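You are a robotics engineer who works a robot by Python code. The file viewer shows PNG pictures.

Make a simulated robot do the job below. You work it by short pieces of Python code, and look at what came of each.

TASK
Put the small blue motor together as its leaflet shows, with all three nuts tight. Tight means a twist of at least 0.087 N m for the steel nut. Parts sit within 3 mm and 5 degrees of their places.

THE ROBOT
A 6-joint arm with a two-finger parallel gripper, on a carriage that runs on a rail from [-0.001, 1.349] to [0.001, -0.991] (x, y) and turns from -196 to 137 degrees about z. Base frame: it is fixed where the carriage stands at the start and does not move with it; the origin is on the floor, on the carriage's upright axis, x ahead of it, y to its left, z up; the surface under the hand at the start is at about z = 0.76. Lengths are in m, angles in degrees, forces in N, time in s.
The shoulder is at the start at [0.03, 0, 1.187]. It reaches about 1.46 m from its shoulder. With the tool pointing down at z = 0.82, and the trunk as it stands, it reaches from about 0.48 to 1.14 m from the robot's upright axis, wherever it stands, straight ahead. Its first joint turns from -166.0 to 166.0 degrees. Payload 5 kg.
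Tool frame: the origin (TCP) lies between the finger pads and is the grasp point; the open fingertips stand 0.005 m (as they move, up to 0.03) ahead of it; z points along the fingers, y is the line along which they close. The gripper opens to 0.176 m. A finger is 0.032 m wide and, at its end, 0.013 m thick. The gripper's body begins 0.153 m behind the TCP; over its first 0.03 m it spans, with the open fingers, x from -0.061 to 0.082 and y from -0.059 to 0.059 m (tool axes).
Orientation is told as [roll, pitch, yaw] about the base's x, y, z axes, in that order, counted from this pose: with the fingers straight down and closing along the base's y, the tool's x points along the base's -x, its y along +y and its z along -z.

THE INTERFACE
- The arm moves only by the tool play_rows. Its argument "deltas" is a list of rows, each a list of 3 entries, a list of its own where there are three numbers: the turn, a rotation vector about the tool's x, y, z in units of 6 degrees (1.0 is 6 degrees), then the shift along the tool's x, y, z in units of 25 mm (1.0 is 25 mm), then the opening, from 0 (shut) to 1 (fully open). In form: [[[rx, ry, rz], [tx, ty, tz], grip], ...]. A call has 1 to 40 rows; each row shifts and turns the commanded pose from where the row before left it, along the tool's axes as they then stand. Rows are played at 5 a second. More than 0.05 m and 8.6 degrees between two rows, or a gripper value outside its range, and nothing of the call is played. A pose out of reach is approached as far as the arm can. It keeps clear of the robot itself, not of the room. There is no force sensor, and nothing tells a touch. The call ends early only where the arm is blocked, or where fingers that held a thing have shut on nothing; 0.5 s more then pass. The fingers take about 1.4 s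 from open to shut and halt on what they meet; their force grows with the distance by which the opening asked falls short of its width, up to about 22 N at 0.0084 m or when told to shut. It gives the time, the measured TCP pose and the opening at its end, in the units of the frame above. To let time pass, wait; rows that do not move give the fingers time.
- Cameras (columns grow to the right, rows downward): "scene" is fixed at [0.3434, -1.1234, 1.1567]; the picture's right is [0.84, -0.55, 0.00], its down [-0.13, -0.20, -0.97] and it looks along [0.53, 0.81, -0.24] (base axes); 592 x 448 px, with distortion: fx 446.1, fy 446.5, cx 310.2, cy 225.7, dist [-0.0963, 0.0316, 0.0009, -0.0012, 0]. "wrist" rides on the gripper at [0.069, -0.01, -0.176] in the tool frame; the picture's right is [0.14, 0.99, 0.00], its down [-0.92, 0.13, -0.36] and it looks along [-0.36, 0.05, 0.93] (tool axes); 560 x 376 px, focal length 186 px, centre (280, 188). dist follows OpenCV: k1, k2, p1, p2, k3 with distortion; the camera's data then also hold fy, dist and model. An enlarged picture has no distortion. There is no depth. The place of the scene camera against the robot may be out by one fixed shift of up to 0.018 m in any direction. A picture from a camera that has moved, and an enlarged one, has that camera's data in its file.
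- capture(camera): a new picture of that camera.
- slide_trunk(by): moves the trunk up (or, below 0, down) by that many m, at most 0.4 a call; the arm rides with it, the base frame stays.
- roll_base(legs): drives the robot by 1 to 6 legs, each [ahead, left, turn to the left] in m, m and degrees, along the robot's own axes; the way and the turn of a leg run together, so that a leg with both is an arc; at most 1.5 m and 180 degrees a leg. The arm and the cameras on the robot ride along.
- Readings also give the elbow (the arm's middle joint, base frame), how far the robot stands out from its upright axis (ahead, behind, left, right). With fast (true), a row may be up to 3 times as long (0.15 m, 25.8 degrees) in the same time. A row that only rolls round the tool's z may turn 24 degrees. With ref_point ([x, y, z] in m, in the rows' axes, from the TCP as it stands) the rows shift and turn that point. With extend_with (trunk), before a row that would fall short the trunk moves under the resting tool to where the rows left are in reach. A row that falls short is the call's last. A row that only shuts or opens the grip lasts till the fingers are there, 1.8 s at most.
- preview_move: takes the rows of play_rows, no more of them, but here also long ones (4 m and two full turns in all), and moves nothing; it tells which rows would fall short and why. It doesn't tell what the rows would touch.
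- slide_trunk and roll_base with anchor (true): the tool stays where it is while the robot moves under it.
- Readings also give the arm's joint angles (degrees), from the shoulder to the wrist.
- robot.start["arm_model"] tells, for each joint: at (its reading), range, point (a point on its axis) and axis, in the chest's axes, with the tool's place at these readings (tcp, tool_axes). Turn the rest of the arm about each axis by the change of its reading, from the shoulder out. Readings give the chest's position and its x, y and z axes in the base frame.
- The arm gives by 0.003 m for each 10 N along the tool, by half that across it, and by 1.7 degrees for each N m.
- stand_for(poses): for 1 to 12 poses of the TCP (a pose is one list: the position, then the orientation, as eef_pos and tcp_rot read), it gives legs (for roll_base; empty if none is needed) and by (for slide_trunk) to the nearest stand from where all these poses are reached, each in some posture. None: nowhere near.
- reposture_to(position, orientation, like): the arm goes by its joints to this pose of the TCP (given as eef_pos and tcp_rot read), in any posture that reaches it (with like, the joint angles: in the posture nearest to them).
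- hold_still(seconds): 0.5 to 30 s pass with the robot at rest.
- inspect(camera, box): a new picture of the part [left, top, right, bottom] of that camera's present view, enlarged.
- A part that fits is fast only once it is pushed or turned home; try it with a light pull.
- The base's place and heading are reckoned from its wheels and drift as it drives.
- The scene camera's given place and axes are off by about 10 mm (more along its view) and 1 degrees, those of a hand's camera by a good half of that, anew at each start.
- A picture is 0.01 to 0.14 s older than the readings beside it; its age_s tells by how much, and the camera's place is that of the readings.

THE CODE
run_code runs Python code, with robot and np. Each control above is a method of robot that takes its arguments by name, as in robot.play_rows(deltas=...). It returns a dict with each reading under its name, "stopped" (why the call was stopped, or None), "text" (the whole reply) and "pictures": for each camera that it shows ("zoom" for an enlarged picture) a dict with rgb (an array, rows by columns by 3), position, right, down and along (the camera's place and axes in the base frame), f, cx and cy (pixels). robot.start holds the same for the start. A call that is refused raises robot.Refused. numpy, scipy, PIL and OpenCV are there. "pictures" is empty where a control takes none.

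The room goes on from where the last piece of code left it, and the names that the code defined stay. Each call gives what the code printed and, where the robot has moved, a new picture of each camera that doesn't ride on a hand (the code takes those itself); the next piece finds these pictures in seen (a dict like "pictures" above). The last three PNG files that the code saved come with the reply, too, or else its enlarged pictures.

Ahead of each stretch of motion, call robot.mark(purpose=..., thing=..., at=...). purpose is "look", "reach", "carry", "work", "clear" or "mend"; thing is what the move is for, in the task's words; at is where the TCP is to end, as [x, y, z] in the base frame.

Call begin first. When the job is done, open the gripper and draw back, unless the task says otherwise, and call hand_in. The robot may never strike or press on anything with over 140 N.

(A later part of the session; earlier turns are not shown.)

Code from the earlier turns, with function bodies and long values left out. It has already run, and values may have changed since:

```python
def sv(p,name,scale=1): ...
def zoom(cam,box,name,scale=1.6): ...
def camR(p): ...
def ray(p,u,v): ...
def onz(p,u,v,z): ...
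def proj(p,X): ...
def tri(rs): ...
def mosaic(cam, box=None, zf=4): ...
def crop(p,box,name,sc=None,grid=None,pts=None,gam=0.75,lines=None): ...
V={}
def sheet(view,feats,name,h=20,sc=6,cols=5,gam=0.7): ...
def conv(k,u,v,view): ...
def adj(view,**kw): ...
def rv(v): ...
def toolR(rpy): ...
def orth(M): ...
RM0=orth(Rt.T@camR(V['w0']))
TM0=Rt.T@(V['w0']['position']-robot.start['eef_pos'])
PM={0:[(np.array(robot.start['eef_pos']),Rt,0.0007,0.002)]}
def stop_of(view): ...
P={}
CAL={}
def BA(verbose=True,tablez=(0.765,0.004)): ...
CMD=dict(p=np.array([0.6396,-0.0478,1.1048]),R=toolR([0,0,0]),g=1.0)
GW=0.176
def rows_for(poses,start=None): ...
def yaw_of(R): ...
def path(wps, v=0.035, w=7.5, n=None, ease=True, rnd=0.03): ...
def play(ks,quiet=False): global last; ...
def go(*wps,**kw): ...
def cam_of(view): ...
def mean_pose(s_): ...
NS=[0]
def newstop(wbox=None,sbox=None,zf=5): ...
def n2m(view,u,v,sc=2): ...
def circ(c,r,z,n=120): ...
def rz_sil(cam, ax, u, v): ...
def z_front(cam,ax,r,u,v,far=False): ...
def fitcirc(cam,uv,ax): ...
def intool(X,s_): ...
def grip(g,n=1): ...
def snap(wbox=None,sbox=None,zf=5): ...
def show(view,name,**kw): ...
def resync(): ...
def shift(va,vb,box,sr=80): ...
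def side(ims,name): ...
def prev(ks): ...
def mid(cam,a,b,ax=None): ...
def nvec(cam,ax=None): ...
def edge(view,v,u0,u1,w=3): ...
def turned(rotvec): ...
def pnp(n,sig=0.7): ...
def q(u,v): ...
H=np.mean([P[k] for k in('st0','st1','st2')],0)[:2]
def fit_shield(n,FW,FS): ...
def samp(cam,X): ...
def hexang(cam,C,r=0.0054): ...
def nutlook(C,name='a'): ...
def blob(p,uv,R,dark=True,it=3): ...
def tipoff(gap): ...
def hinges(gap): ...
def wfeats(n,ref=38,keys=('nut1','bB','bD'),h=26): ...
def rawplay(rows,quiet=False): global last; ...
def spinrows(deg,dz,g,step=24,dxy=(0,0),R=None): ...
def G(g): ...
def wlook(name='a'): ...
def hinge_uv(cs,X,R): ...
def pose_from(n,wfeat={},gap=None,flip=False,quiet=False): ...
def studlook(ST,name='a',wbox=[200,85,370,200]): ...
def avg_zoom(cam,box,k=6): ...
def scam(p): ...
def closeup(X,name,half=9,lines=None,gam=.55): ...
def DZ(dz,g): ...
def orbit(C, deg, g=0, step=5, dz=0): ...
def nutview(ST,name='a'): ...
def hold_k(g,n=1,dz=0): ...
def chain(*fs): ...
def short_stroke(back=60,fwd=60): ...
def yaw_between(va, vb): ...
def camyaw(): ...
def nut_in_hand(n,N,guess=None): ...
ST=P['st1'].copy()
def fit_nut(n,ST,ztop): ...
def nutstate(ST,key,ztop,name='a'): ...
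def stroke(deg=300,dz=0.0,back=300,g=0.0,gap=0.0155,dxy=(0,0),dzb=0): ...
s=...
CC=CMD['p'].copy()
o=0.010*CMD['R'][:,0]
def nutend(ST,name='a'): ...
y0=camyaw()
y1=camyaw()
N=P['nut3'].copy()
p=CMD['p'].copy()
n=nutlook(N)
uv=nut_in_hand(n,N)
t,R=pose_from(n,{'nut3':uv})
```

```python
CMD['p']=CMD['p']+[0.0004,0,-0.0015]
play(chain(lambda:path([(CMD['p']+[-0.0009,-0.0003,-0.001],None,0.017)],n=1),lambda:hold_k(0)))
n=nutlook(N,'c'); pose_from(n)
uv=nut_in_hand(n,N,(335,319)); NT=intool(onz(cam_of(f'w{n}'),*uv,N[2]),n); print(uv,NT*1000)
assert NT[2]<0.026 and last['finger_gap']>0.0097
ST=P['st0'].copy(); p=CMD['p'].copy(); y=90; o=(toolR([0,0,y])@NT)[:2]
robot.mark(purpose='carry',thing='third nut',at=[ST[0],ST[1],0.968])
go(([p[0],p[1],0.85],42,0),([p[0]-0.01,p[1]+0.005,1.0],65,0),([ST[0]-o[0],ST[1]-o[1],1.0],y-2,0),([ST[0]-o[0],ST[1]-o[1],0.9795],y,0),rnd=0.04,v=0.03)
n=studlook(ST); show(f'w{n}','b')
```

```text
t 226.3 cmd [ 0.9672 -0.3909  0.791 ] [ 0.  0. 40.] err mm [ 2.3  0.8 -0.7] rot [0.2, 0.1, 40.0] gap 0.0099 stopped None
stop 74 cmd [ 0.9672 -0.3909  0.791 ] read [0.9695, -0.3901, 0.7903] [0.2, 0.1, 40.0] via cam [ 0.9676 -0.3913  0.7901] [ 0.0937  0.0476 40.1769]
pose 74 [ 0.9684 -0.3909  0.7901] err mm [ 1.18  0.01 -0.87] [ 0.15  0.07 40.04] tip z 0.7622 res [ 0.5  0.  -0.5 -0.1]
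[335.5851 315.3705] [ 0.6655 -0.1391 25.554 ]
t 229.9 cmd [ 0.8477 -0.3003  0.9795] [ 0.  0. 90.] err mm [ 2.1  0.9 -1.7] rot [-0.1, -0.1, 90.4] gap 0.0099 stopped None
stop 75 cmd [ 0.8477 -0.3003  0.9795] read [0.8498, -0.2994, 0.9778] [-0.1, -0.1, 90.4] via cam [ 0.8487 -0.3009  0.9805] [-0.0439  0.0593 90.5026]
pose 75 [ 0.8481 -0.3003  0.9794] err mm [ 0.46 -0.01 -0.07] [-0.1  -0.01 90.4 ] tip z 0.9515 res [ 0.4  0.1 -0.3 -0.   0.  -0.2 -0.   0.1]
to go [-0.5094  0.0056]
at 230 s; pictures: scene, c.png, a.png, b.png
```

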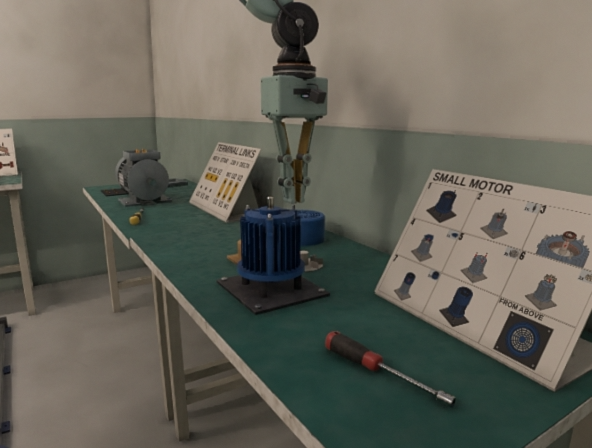

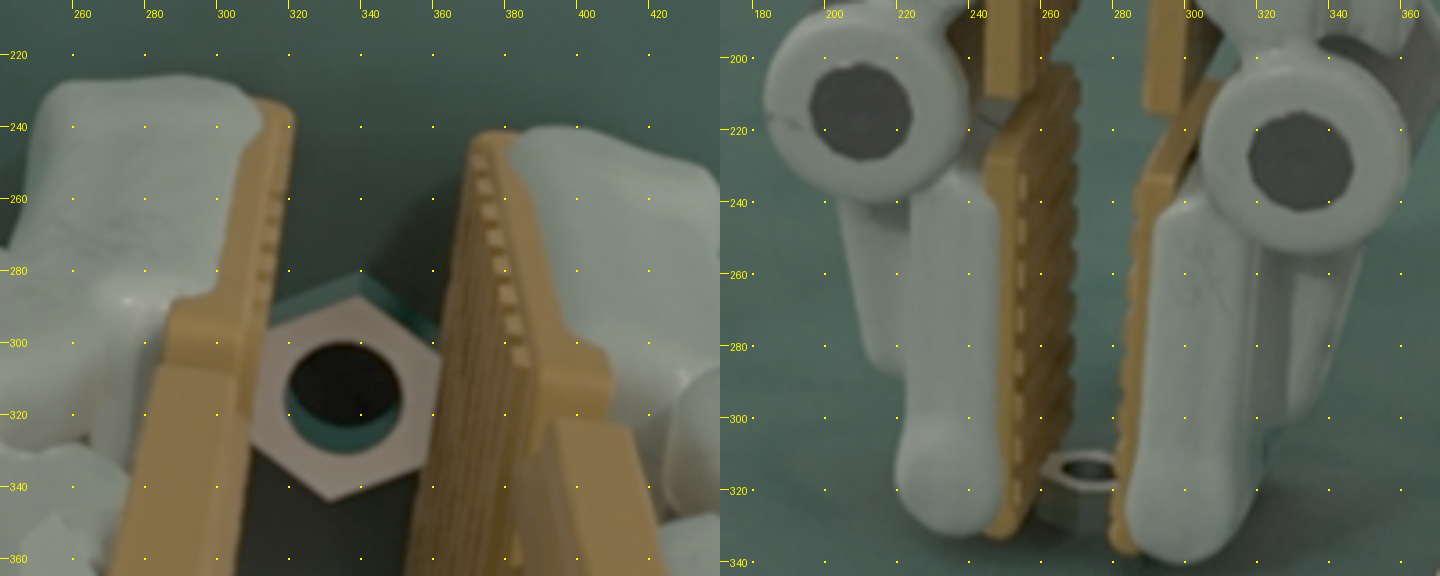

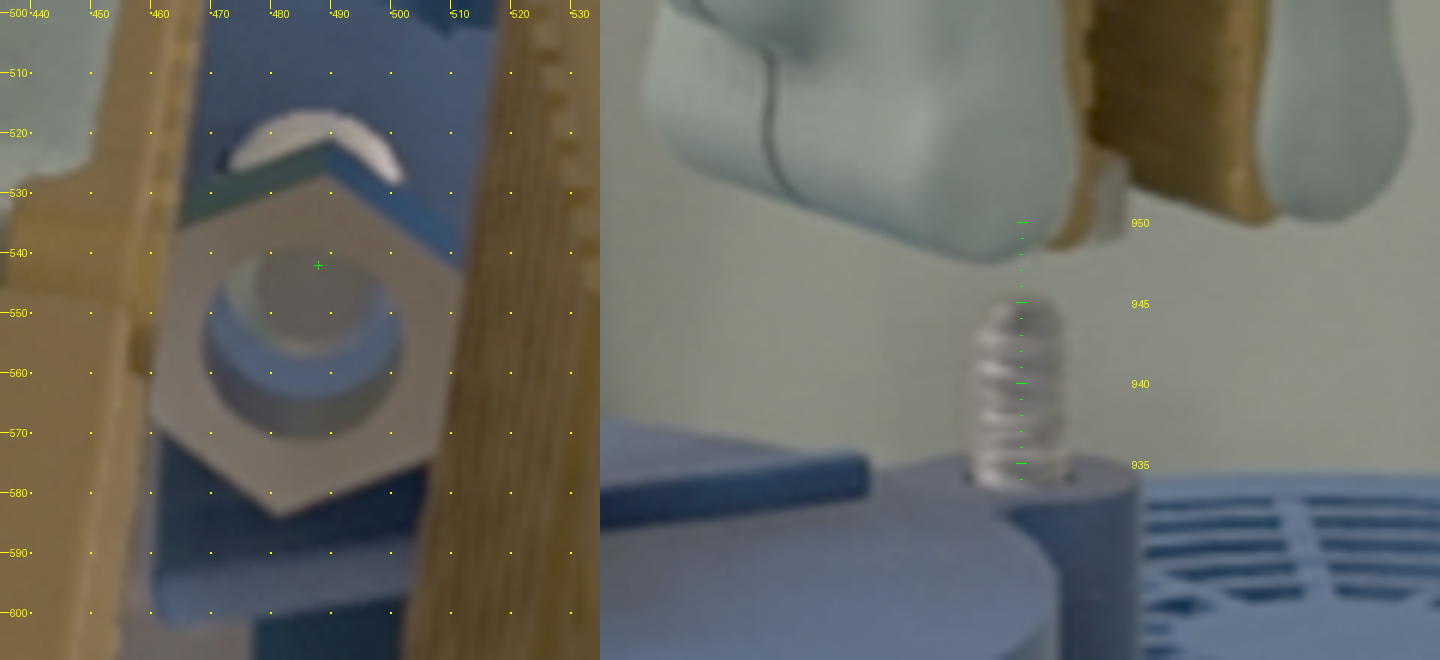

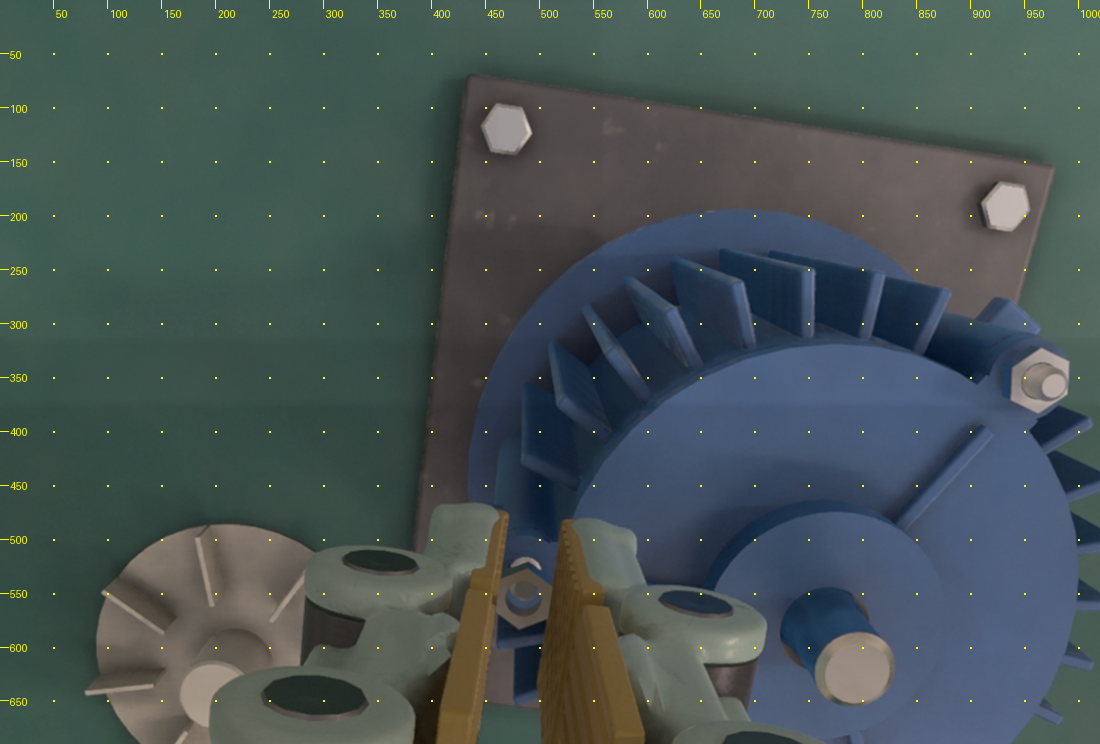

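```python
p=CMD['p']+[-0.0003,0.0004,0]
go((p+[0,0,-0.002],None,0),(p+[0,0,-0.0103],None,0),n=6,rnd=0.001)
n=studlook(ST)
```

```text
t 231.2 cmd [ 0.8474 -0.2999  0.9692] [ 0.  0. 90.] err mm [1.5 0.4 0.6] rot [0.0, 0.0, 90.3] gap 0.0099 stopped None
stop 76 cmd [ 0.8474 -0.2999  0.9692] read [0.8489, -0.2995, 0.9698] [0.0, 0.0, 90.3] via cam [ 0.8488 -0.3015  0.9708] [-0.0666  0.1074 90.4616]
pose 76 [ 0.8479 -0.2998  0.9699] err mm [0.49 0.09 0.66] [-0.07  0.04 90.34] tip z 0.9419 res [ 0.5  0.  -0.4  0.  -0.1 -0.2 -0.   0.2]
to go [-0.2236 -0.4698]
at 231 s; pictures: scene, a.png
```

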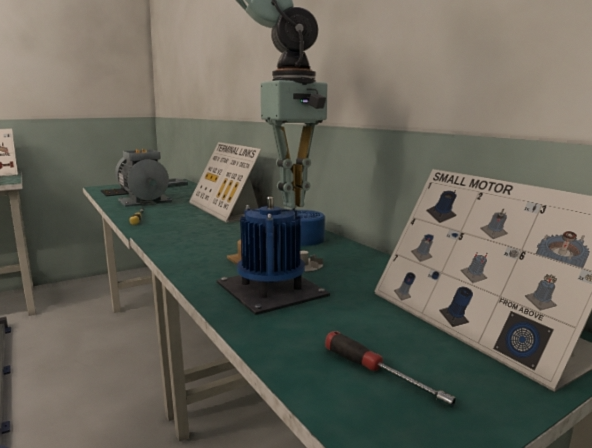

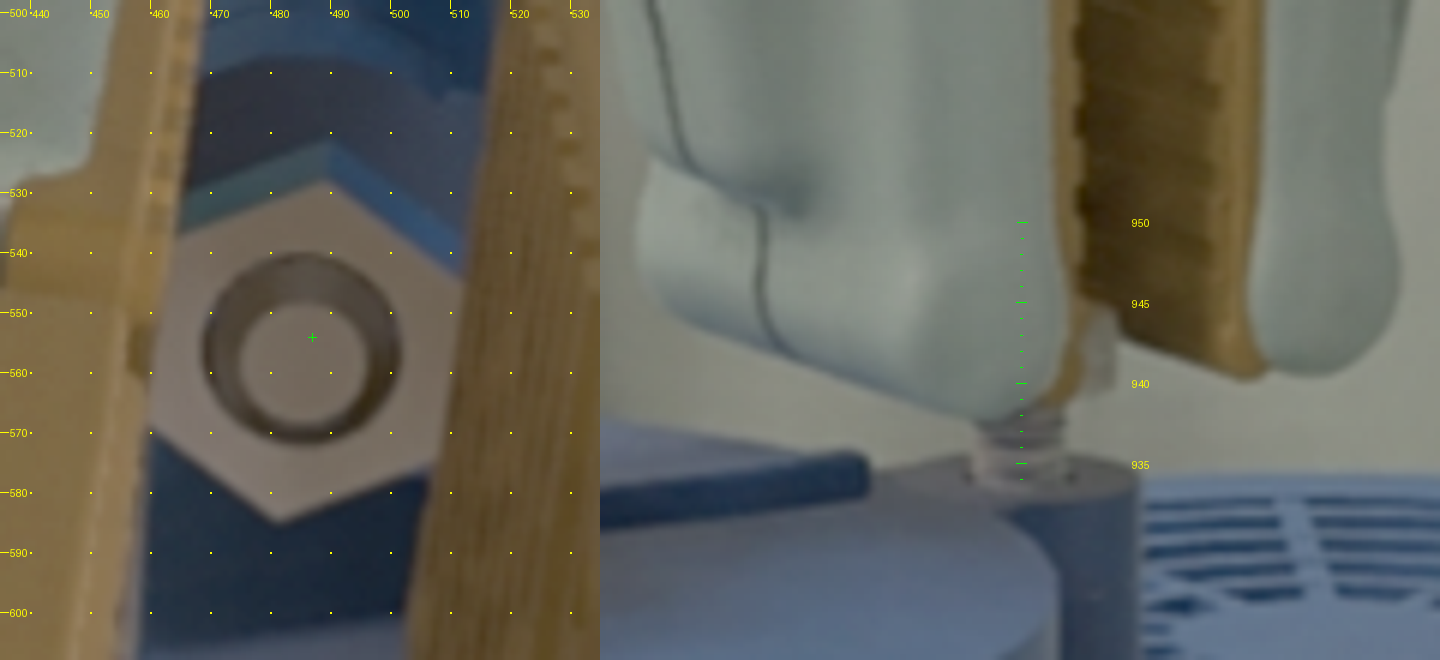

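```python
robot.mark(purpose='work',thing='third nut',at=[ST[0],ST[1],0.963])
NT=np.array([0,-0.0001,0.025])
play(chain(lambda:hold_k(0.0155),lambda:path([(CMD['p']+[0,-0.0003,-0.0026],None,0.0155)],n=2)))
s=nutstate(ST,'st0',0.9428,'a')
assert abs(s['lag'])<12 and s['top']<0.9442
dz=float(np.clip(s['tip']+0.0005-0.9392,0,0.002))
rawplay(([[[0,0,0],(CMD['R'].T@np.r_[s['togo']*0.6,-dz]/0.025).tolist(),0.0155/GW]] if dz>0.0003 or np.linalg.norm(s['togo'])>0.0006 else [])+G(0)+spinrows(270,0.0007,0))
s=nutstate(ST,'st0',0.942,'b')
```

```text
t 232.5 cmd [ 0.8474 -0.3002  0.9666] [ 0.  0. 90.] err mm [ 0.6  0.2 -0.4] rot [0.0, 0.0, 90.3] gap 0.0154 stopped None
pose 77 [ 0.8475 -0.3007  0.967 ] err mm [ 0.15 -0.54  0.41] [-0.08  0.05 90.31] tip z 0.9386 res [ 0.3  0.1  0.2  0.  -0.2 -0.3]
  nut top 0.9423 lag 0 score 0.50 stud in tool [ 0.2084 -0.2609] to go [ 0.1581 -0.2052]
t 236.7 cmd [ 0.8474 -0.3002  0.9659] [   0.    0. -180.] err mm [ 0.2 -0.2 -1. ] rot [0.0, 0.0, 180.0] gap 0.01 J6 159.9 stopped None
pose 78 [ 0.8478 -0.3013  0.9658] err mm [ 0.41 -1.15 -0.12] [  -0.02   -0.05 -179.94] tip z 0.9378 res [-0.5 -0.  -0.2 -0.1 -0.2  0.3]
  nut top 0.9423 lag -1 score 0.42 stud in tool [ 0.0505 -0.3757] to go [0.0541 0.274 ]
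at 237 s; pictures: scene, a.png, b.png
```

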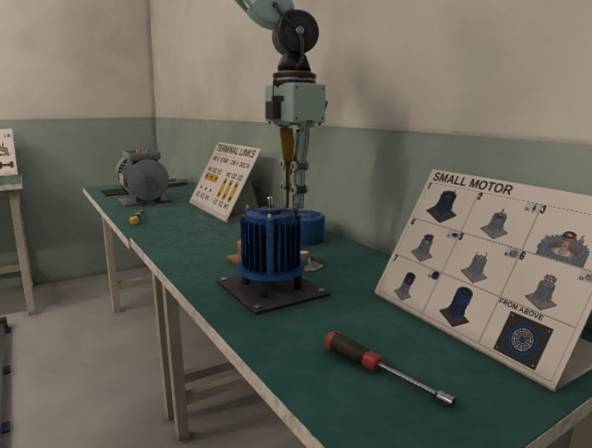

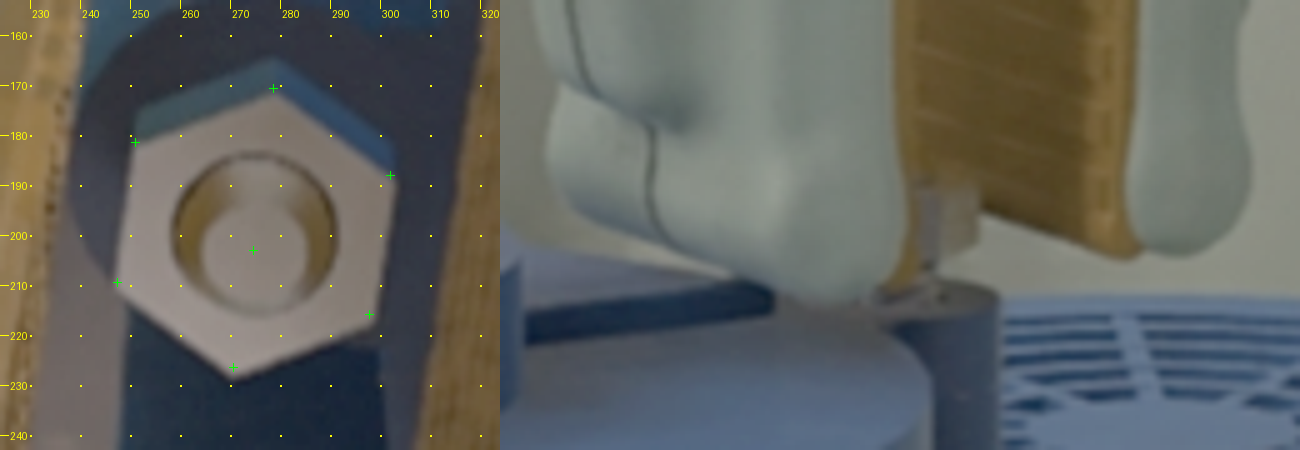

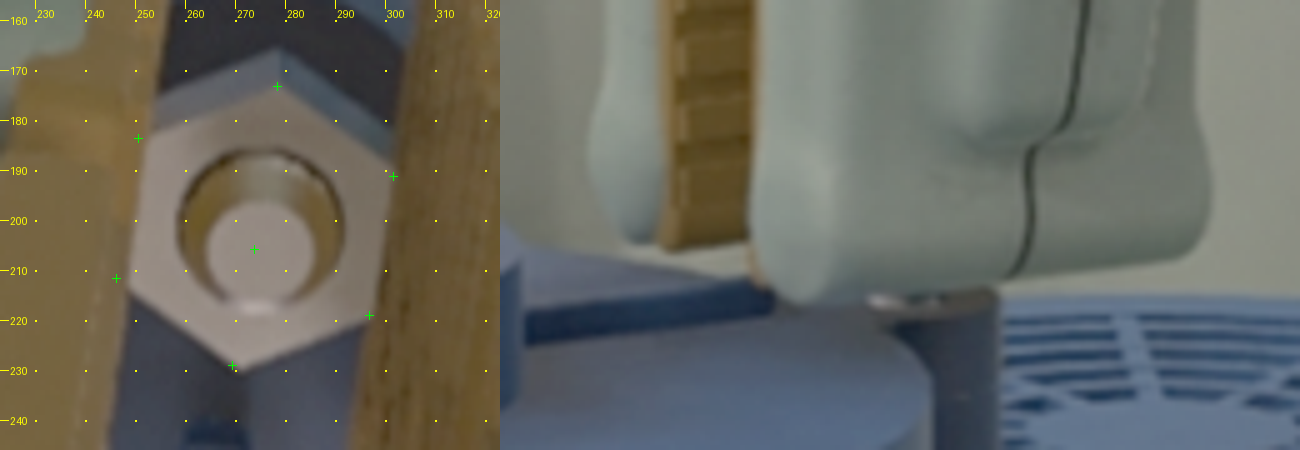

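```python
stroke(dz=0.0004)
s=nutstate(ST,'st0',0.9412,'a')
assert s['top']<0.9418 and s['top']-s['tip']>0.0025
stroke(dz=max(0,s['tip']-0.9372),g=0.0075)
s=nutstate(ST,'st0',0.9404,'b')
assert s['top']-s['tip']>0.002
stroke(g=0.0082)
s=nutstate(ST,'st0',0.9396,'c')
```

```text
t 245.5 cmd [ 0.8474 -0.3002  0.9655] [   0.    0. -180.] err mm [ 1.6  0.4 -0.8] rot [-0.2, -0.7, 180.0] gap 0.01 J6 160.1 stopped None
pose 79 [ 0.8472 -0.3013  0.965 ] err mm [-0.14 -1.14 -0.48] [  -0.19   -0.69 -179.95] tip z 0.9371 res [-0.6  0.2  0.3 -0.3 -0.1  0.2]
  nut top 0.9411 lag -1 score 0.43 stud in tool [ 0.8237 -0.3085] to go [0.8833 0.1925]
t 254.1 cmd [ 0.8474 -0.3002  0.9655] [   0.    0. -180.] err mm [ 2.   0.6 -0.6] rot [0.2, -0.3, 180.1] gap 0.01 J6 160.2 stopped None
pose 80 [ 0.8477 -0.3012  0.9651] err mm [ 0.36 -1.01 -0.37] [   0.15   -0.32 -179.86] tip z 0.9372 res [-0.7 -0.2  0.4  0.1 -0.1  0.3]
  nut top 0.9402 lag 1 score 0.43 stud in tool [ 0.1908 -0.2984] to go [0.2169 0.2118]
t 262.5 cmd [ 0.8474 -0.3002  0.9655] [   0.    0. -180.] err mm [ 0.7 -0.7 -0.6] rot [0.1, 0.1, 179.8] gap 0.01 J6 160.1 stopped None
pose 81 [ 0.8482 -0.3011  0.9653] err mm [ 0.83 -0.98 -0.21] [  0.05   0.08 179.92] tip z 0.9373 res [-0.8 -0.1  0.5 -0.  -0.1  0.2]
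  nut top 0.9395 lag -1 score 0.45 stud in tool [-0.4177 -0.23  ] to go [-0.4238  0.135 ]
at 263 s; pictures: scene, a.png, b.png, c.png
```

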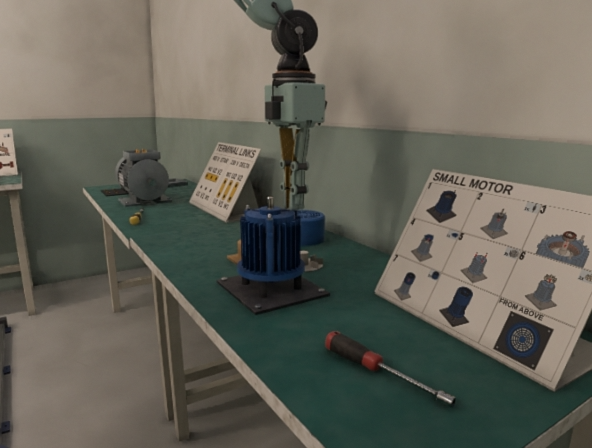

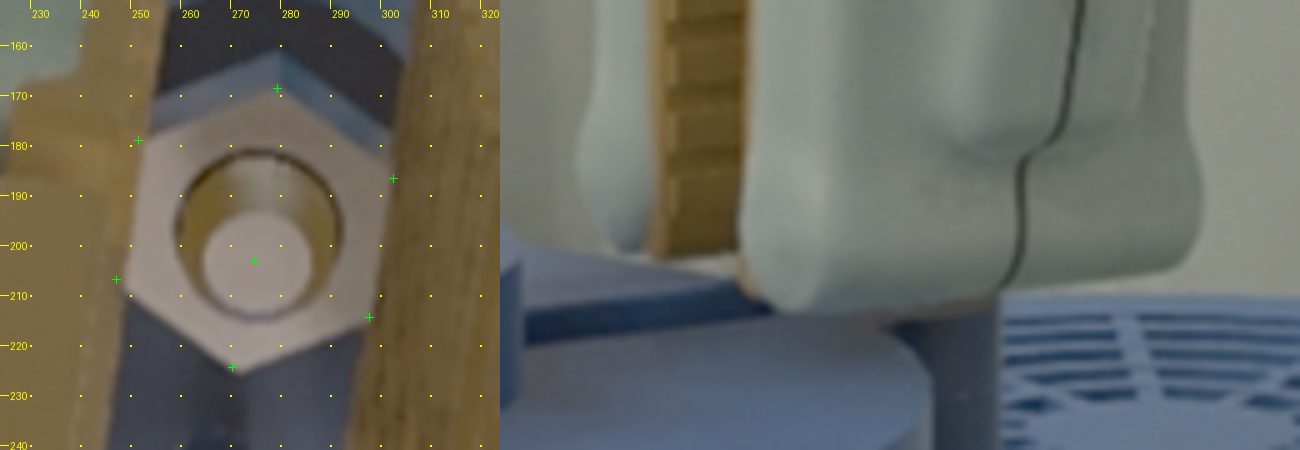

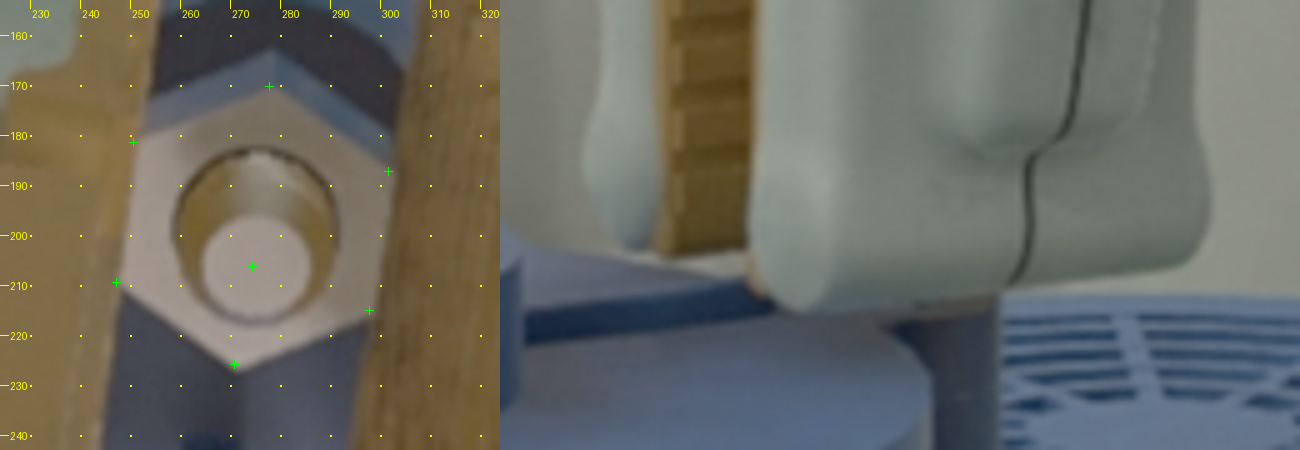

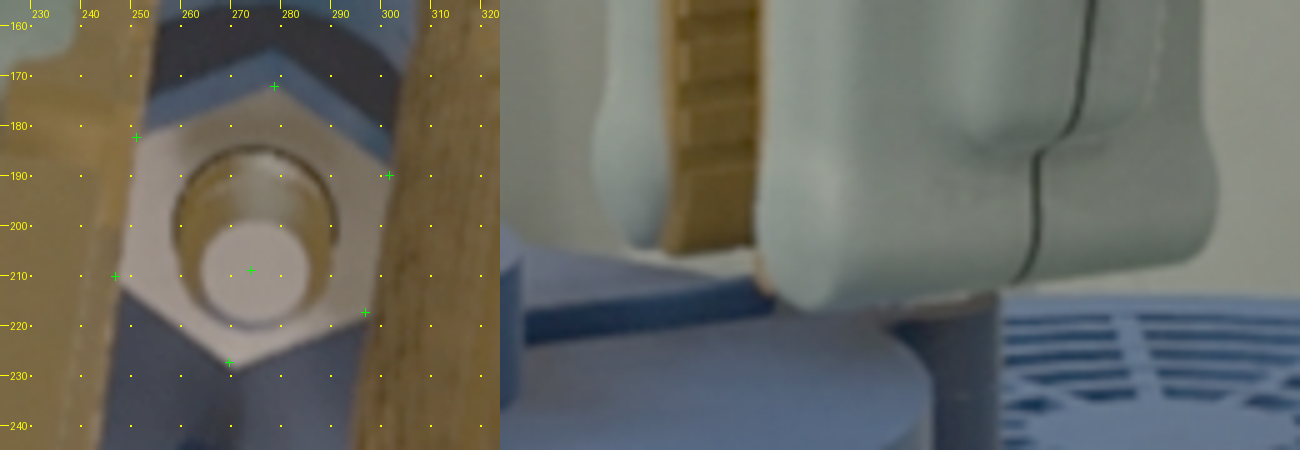

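```python
stroke(deg=263,g=0.0078)
s=nutstate(ST,'st0',0.9388,'a')
```

```text
t 270.5 cmd [ 0.8474 -0.3002  0.9655] [   0.    0. -143.] err mm [1.1 1.7 0.3] rot [-0.1, 0.0, -143.3] gap 0.0074 J6 123.1 stopped None
pose 82 [ 0.8478 -0.3005  0.9671] err mm [ 0.4  -0.37  1.56] [  -0.11   -0.01 -143.19] tip z 0.9394 res [-1.3  0.1  1.1 -0.1 -0.1  0.1]
  nut top 0.9394 lag 26 score 0.45 stud in tool [-0.1996  0.3877] to go [ 0.1362 -0.5142]
at 271 s; pictures: scene, a.png
```

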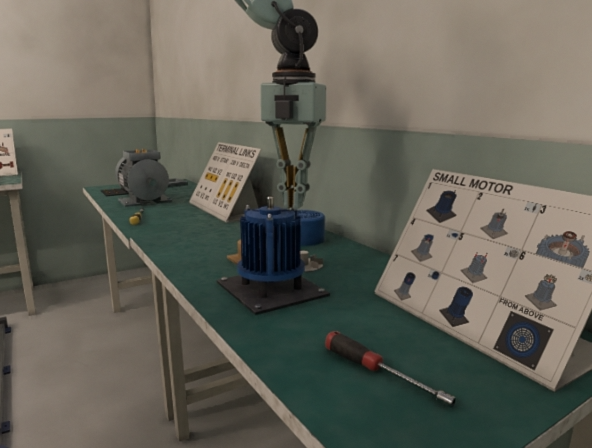

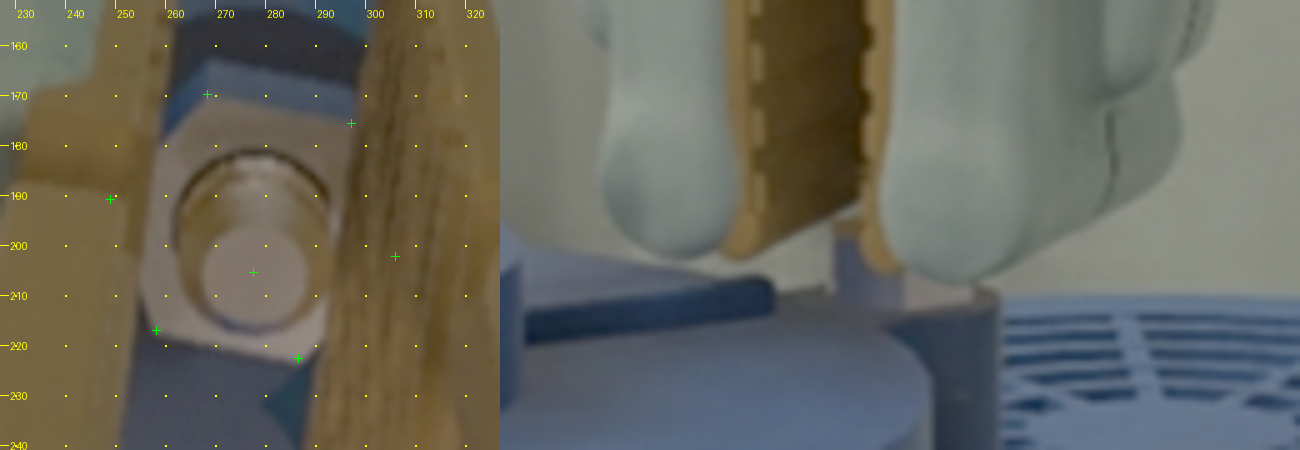

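```python
t,R=CAL['pose'][82]; k=np.arctan2(R[1,0],R[0,0])+np.radians(26+60*np.arange(6)); print(np.degrees(k))
hexp=lambda C,z,k: np.r_[C[:2],z]+0.00577*np.c_[np.cos(k),np.sin(k),0*k]
p=closeup(np.r_[ST[:2],.937],None,half=6); u,v=proj(p,np.r_[ST[:2],.937])
a=crop(p,[u-60,v-70,u+60,v+50],None,sc=5,grid=10,gam=.55,pts=proj(p,hexp(ST,.9335,k)))
p=closeup(np.r_[P['st1'][:2],.937],None,half=6); u,v=proj(p,np.r_[P['st1'][:2],.937])
b=crop(p,[u-60,v-70,u+60,v+50],None,sc=5,grid=10,gam=.55,pts=proj(p,hexp(P['st1'],.9335,np.radians(-82+15+60*np.arange(6)))))
side([a,b],'a')
```

```text
[ 62.8099 122.8099 182.8099 242.8099 302.8099 362.8099]
at 271 s; pictures: a.png
```

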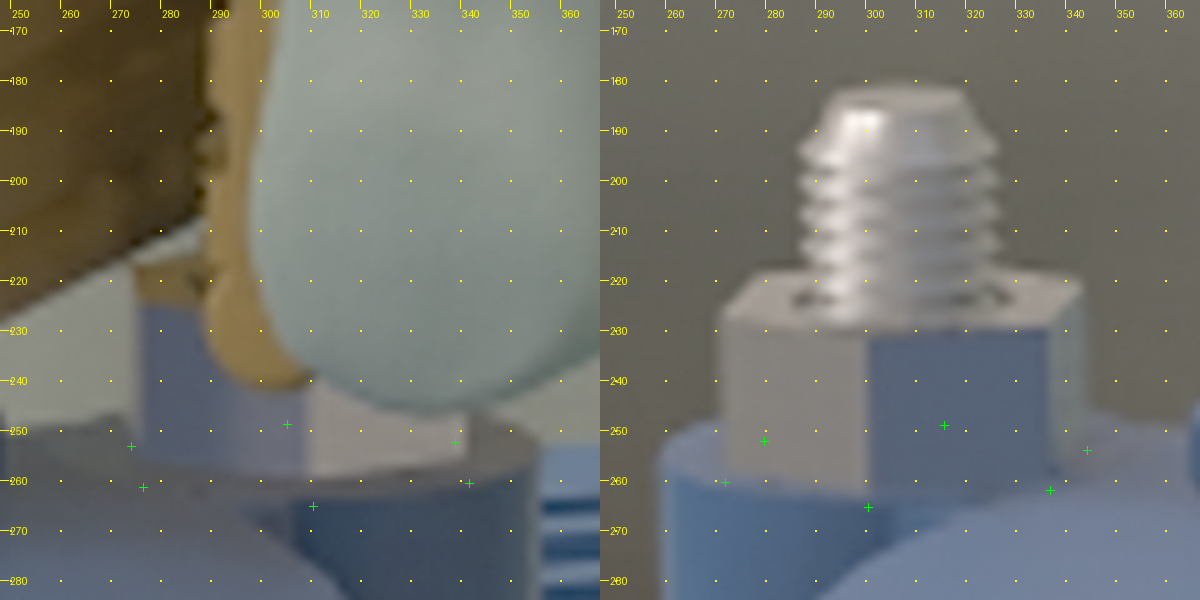

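```python
stroke(deg=98,back=266,g=0.0087)
s=nutstate(ST,'st0',0.939,'a')
```

```text
t 276.5 cmd [ 0.8474 -0.3002  0.9655] [ 0.  0. 25.] err mm [ 1.1 -0.  -0.4] rot [0.1, 0.1, 24.8] gap 0.009 J6 -45.0 stopped None
pose 83 [ 0.8496 -0.2994  0.9655] err mm [ 2.26  0.74 -0.02] [-0.1  -0.05 24.76] tip z 0.9376 res [ 1.8  0.1  1.  -0.5 -1.6  1. ]
  nut top 0.9410 lag -2 score 0.25 stud in tool [ 2.305  -0.5694] to go [-1.9035 -1.3864]
at 276 s; pictures: scene, a.png
```

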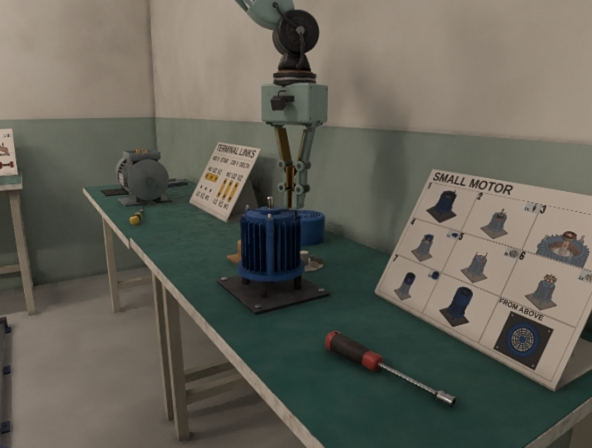

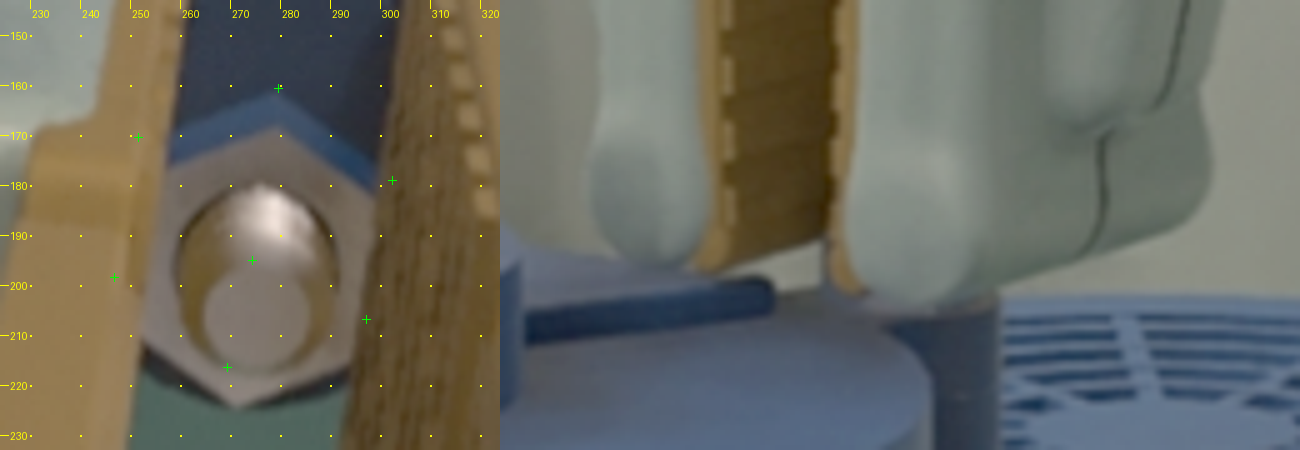

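```python
CC=CMD['p'].copy(); o=-0.0097*CMD['R'][:,0]
play(chain(lambda:hold_k(0.0155),lambda:path([(CC+o,None,0.0155),(CC+o+[0,0,-0.0026],None,0.0155)],n=4,rnd=0.001),lambda:hold_k(0),lambda:orbit(CC,63,0,6)))
nutend(ST,'a')
if last['finger_gap']<0.0102:
    short_stroke(60,30); nutend(ST,'b')
```

```text
t 281.0 cmd [ 0.855  -0.3061  0.9629] [  0.   0. -38.] err mm [ 1.1  0.  -0.5] rot [-0.1, -0.2, -37.5] gap 0.01 stopped None
yaw lag 0.41
t 285.2 cmd [ 0.857  -0.3015  0.9629] [ 0.  0. -8.] err mm [ 1.2 -0.2 -0.1] rot [0.1, 0.0, -7.8] gap 0.0113 stopped None
yaw lag 0.49
at 285 s; pictures: scene, a.png, b.png
```

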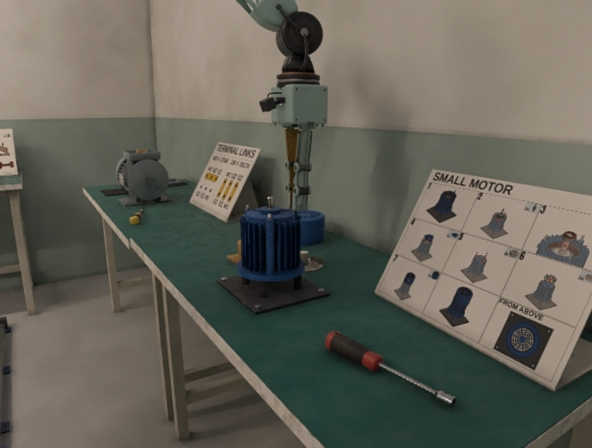

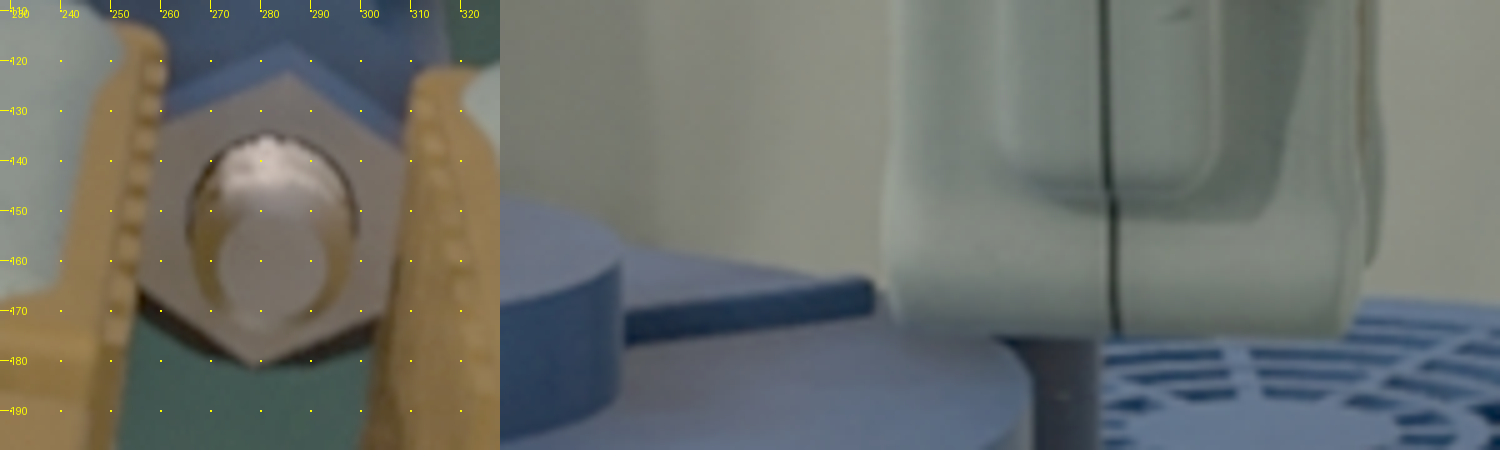

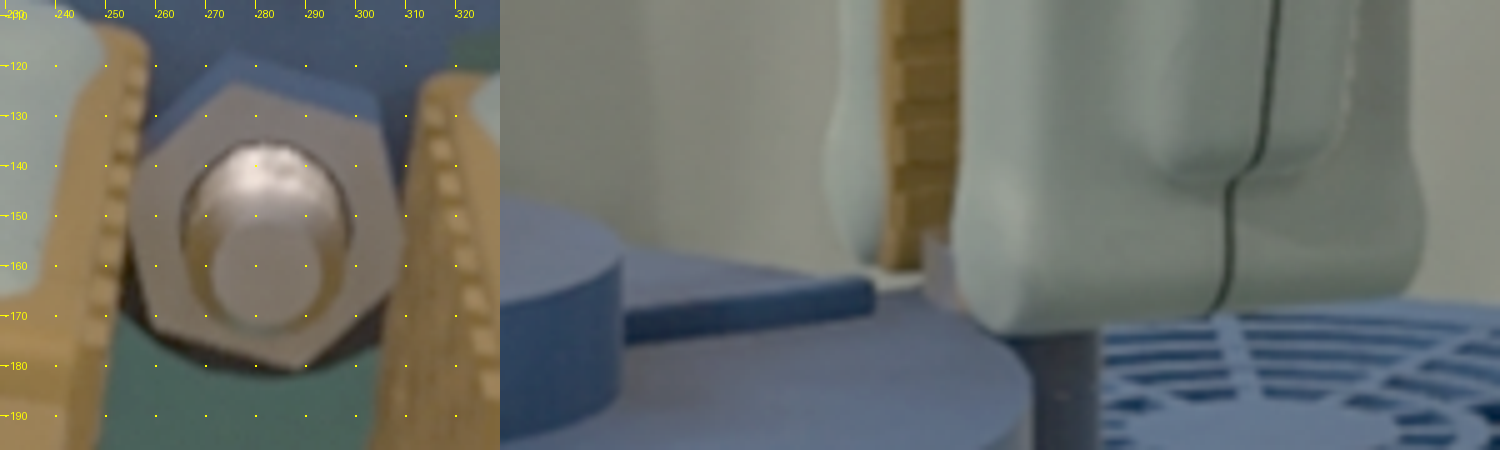

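```python
y0=camyaw(); grip(0.018); y1=camyaw(); print('spring back',y0,y1)
F=P['fan'].copy(); CV=P['cov'].copy(); print(F,CV)
pf=closeup(F+[0,0,-0.015],'a',half=20,lines=[circ(F,.011,F[2],40),circ(F,.043,.7597,60)])
cs=cam_of('s0'); crop(V['s0'],[900,1030,1160,1250],'b',grid=20,lines=[proj(cs,circ(CV,.068,z_)) for z_ in(.7597,CV[2]-.006)])
cw=cam_of('w1'); u,v=proj(cw,CV); crop(V['w1'],[u-160,v-200,u+160,v+100],'c',grid=20,lines=[proj(cw,circ(CV,.068,z_)) for z_ in(.7597,CV[2]-.006)])
```

```text
t 285.8 cmd [ 0.857  -0.3015  0.9629] [ 0.  0. -8.] err mm [ 1.3  0.2 -0.3] rot [-0.1, 0.2, -7.7] gap 0.0182 stopped None
spring back [-0.0376 -0.008  -7.5095] [-0.0964  0.3427 -7.5797]
[ 0.9366 -0.2019  0.7946] [ 1.0593 -0.0016  0.8397]
at 286 s; pictures: scene, a.png, b.png, c.png
```

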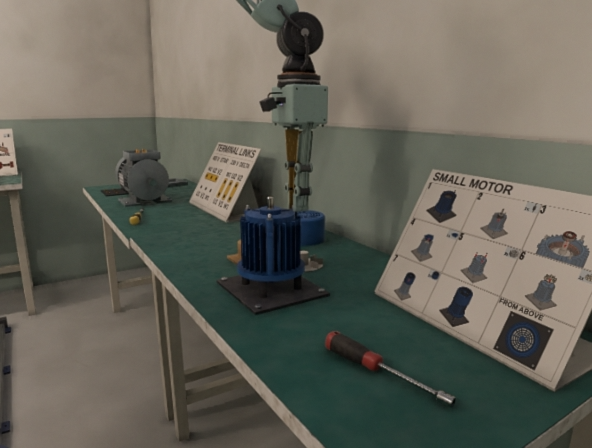

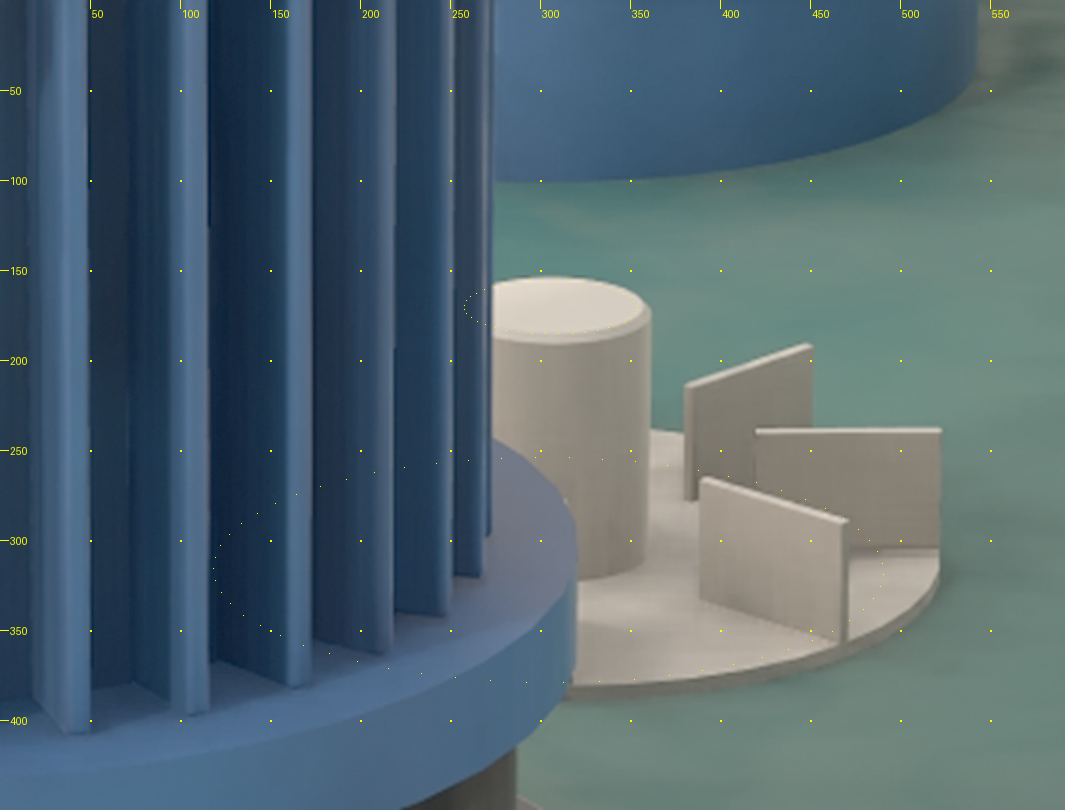

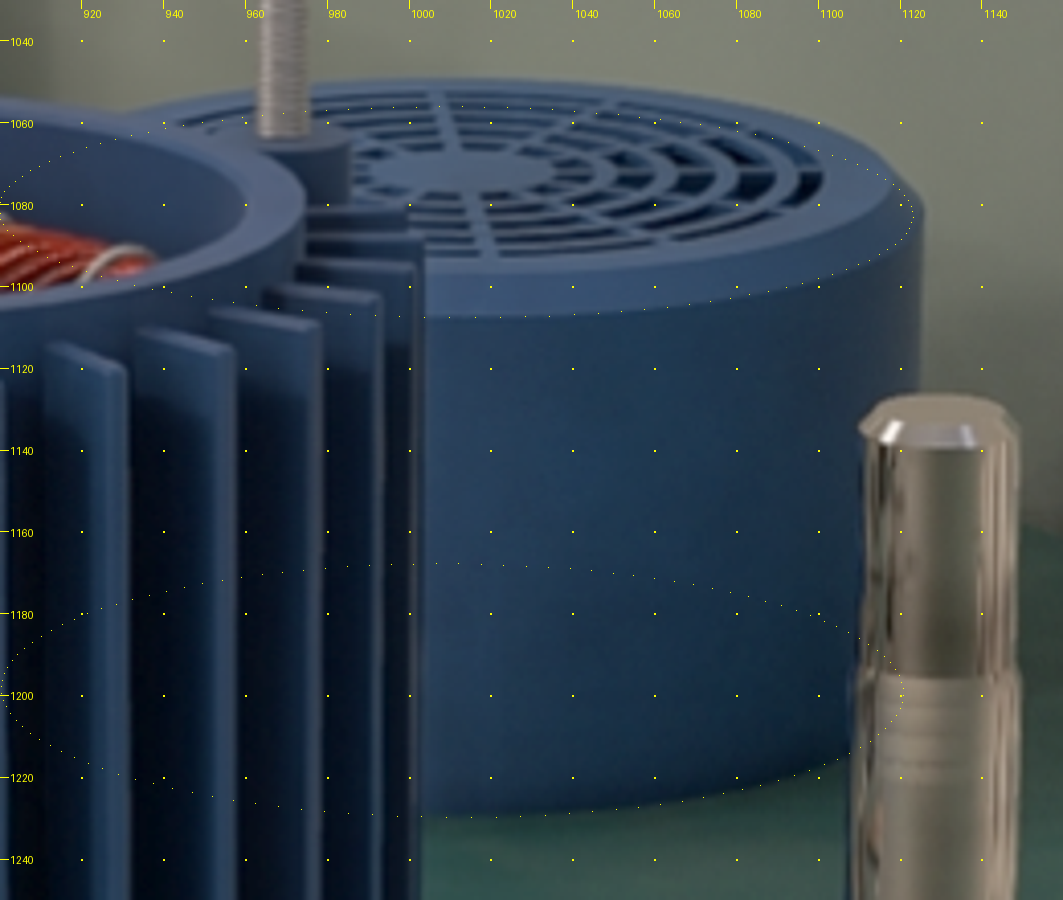

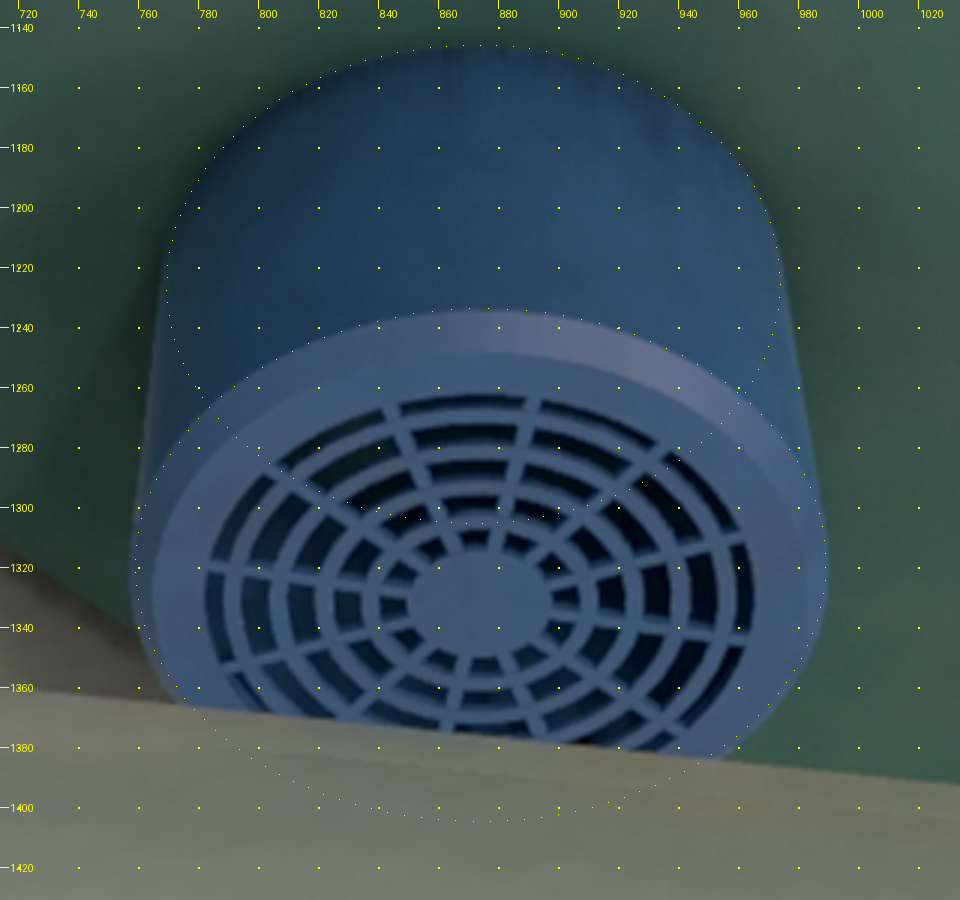

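```python
play(chain(lambda:orbit(CC,-22,0.018,8),lambda:hold_k(0),lambda:orbit(CC,6,0,2)))
nutend(ST,'a'); y0=camyaw(); A=mosaic('wrist',[150,20,430,150],3)
grip(0.018); y1=camyaw(); Bm=mosaic('wrist',[150,20,430,150],3); print('spring back',y0,y1)
nutend(ST,'b')
```

```text
t 288.3 cmd [ 0.857  -0.2988  0.9629] [0. 0. 8.] err mm [ 1.7  0.2 -0.4] rot [-0.3, 0.0, 8.6] gap 0.0107 stopped None
yaw lag 0.78
t 289.2 cmd [ 0.857  -0.2988  0.9629] [0. 0. 8.] err mm [ 1.3  0.6 -0.5] rot [-0.1, 0.3, 8.4] gap 0.0175 stopped None
spring back [-0.4383  0.0494  8.777 ] [-0.3022  0.3642  8.4413]
yaw lag 0.44
at 289 s; pictures: scene, a.png, b.png
```

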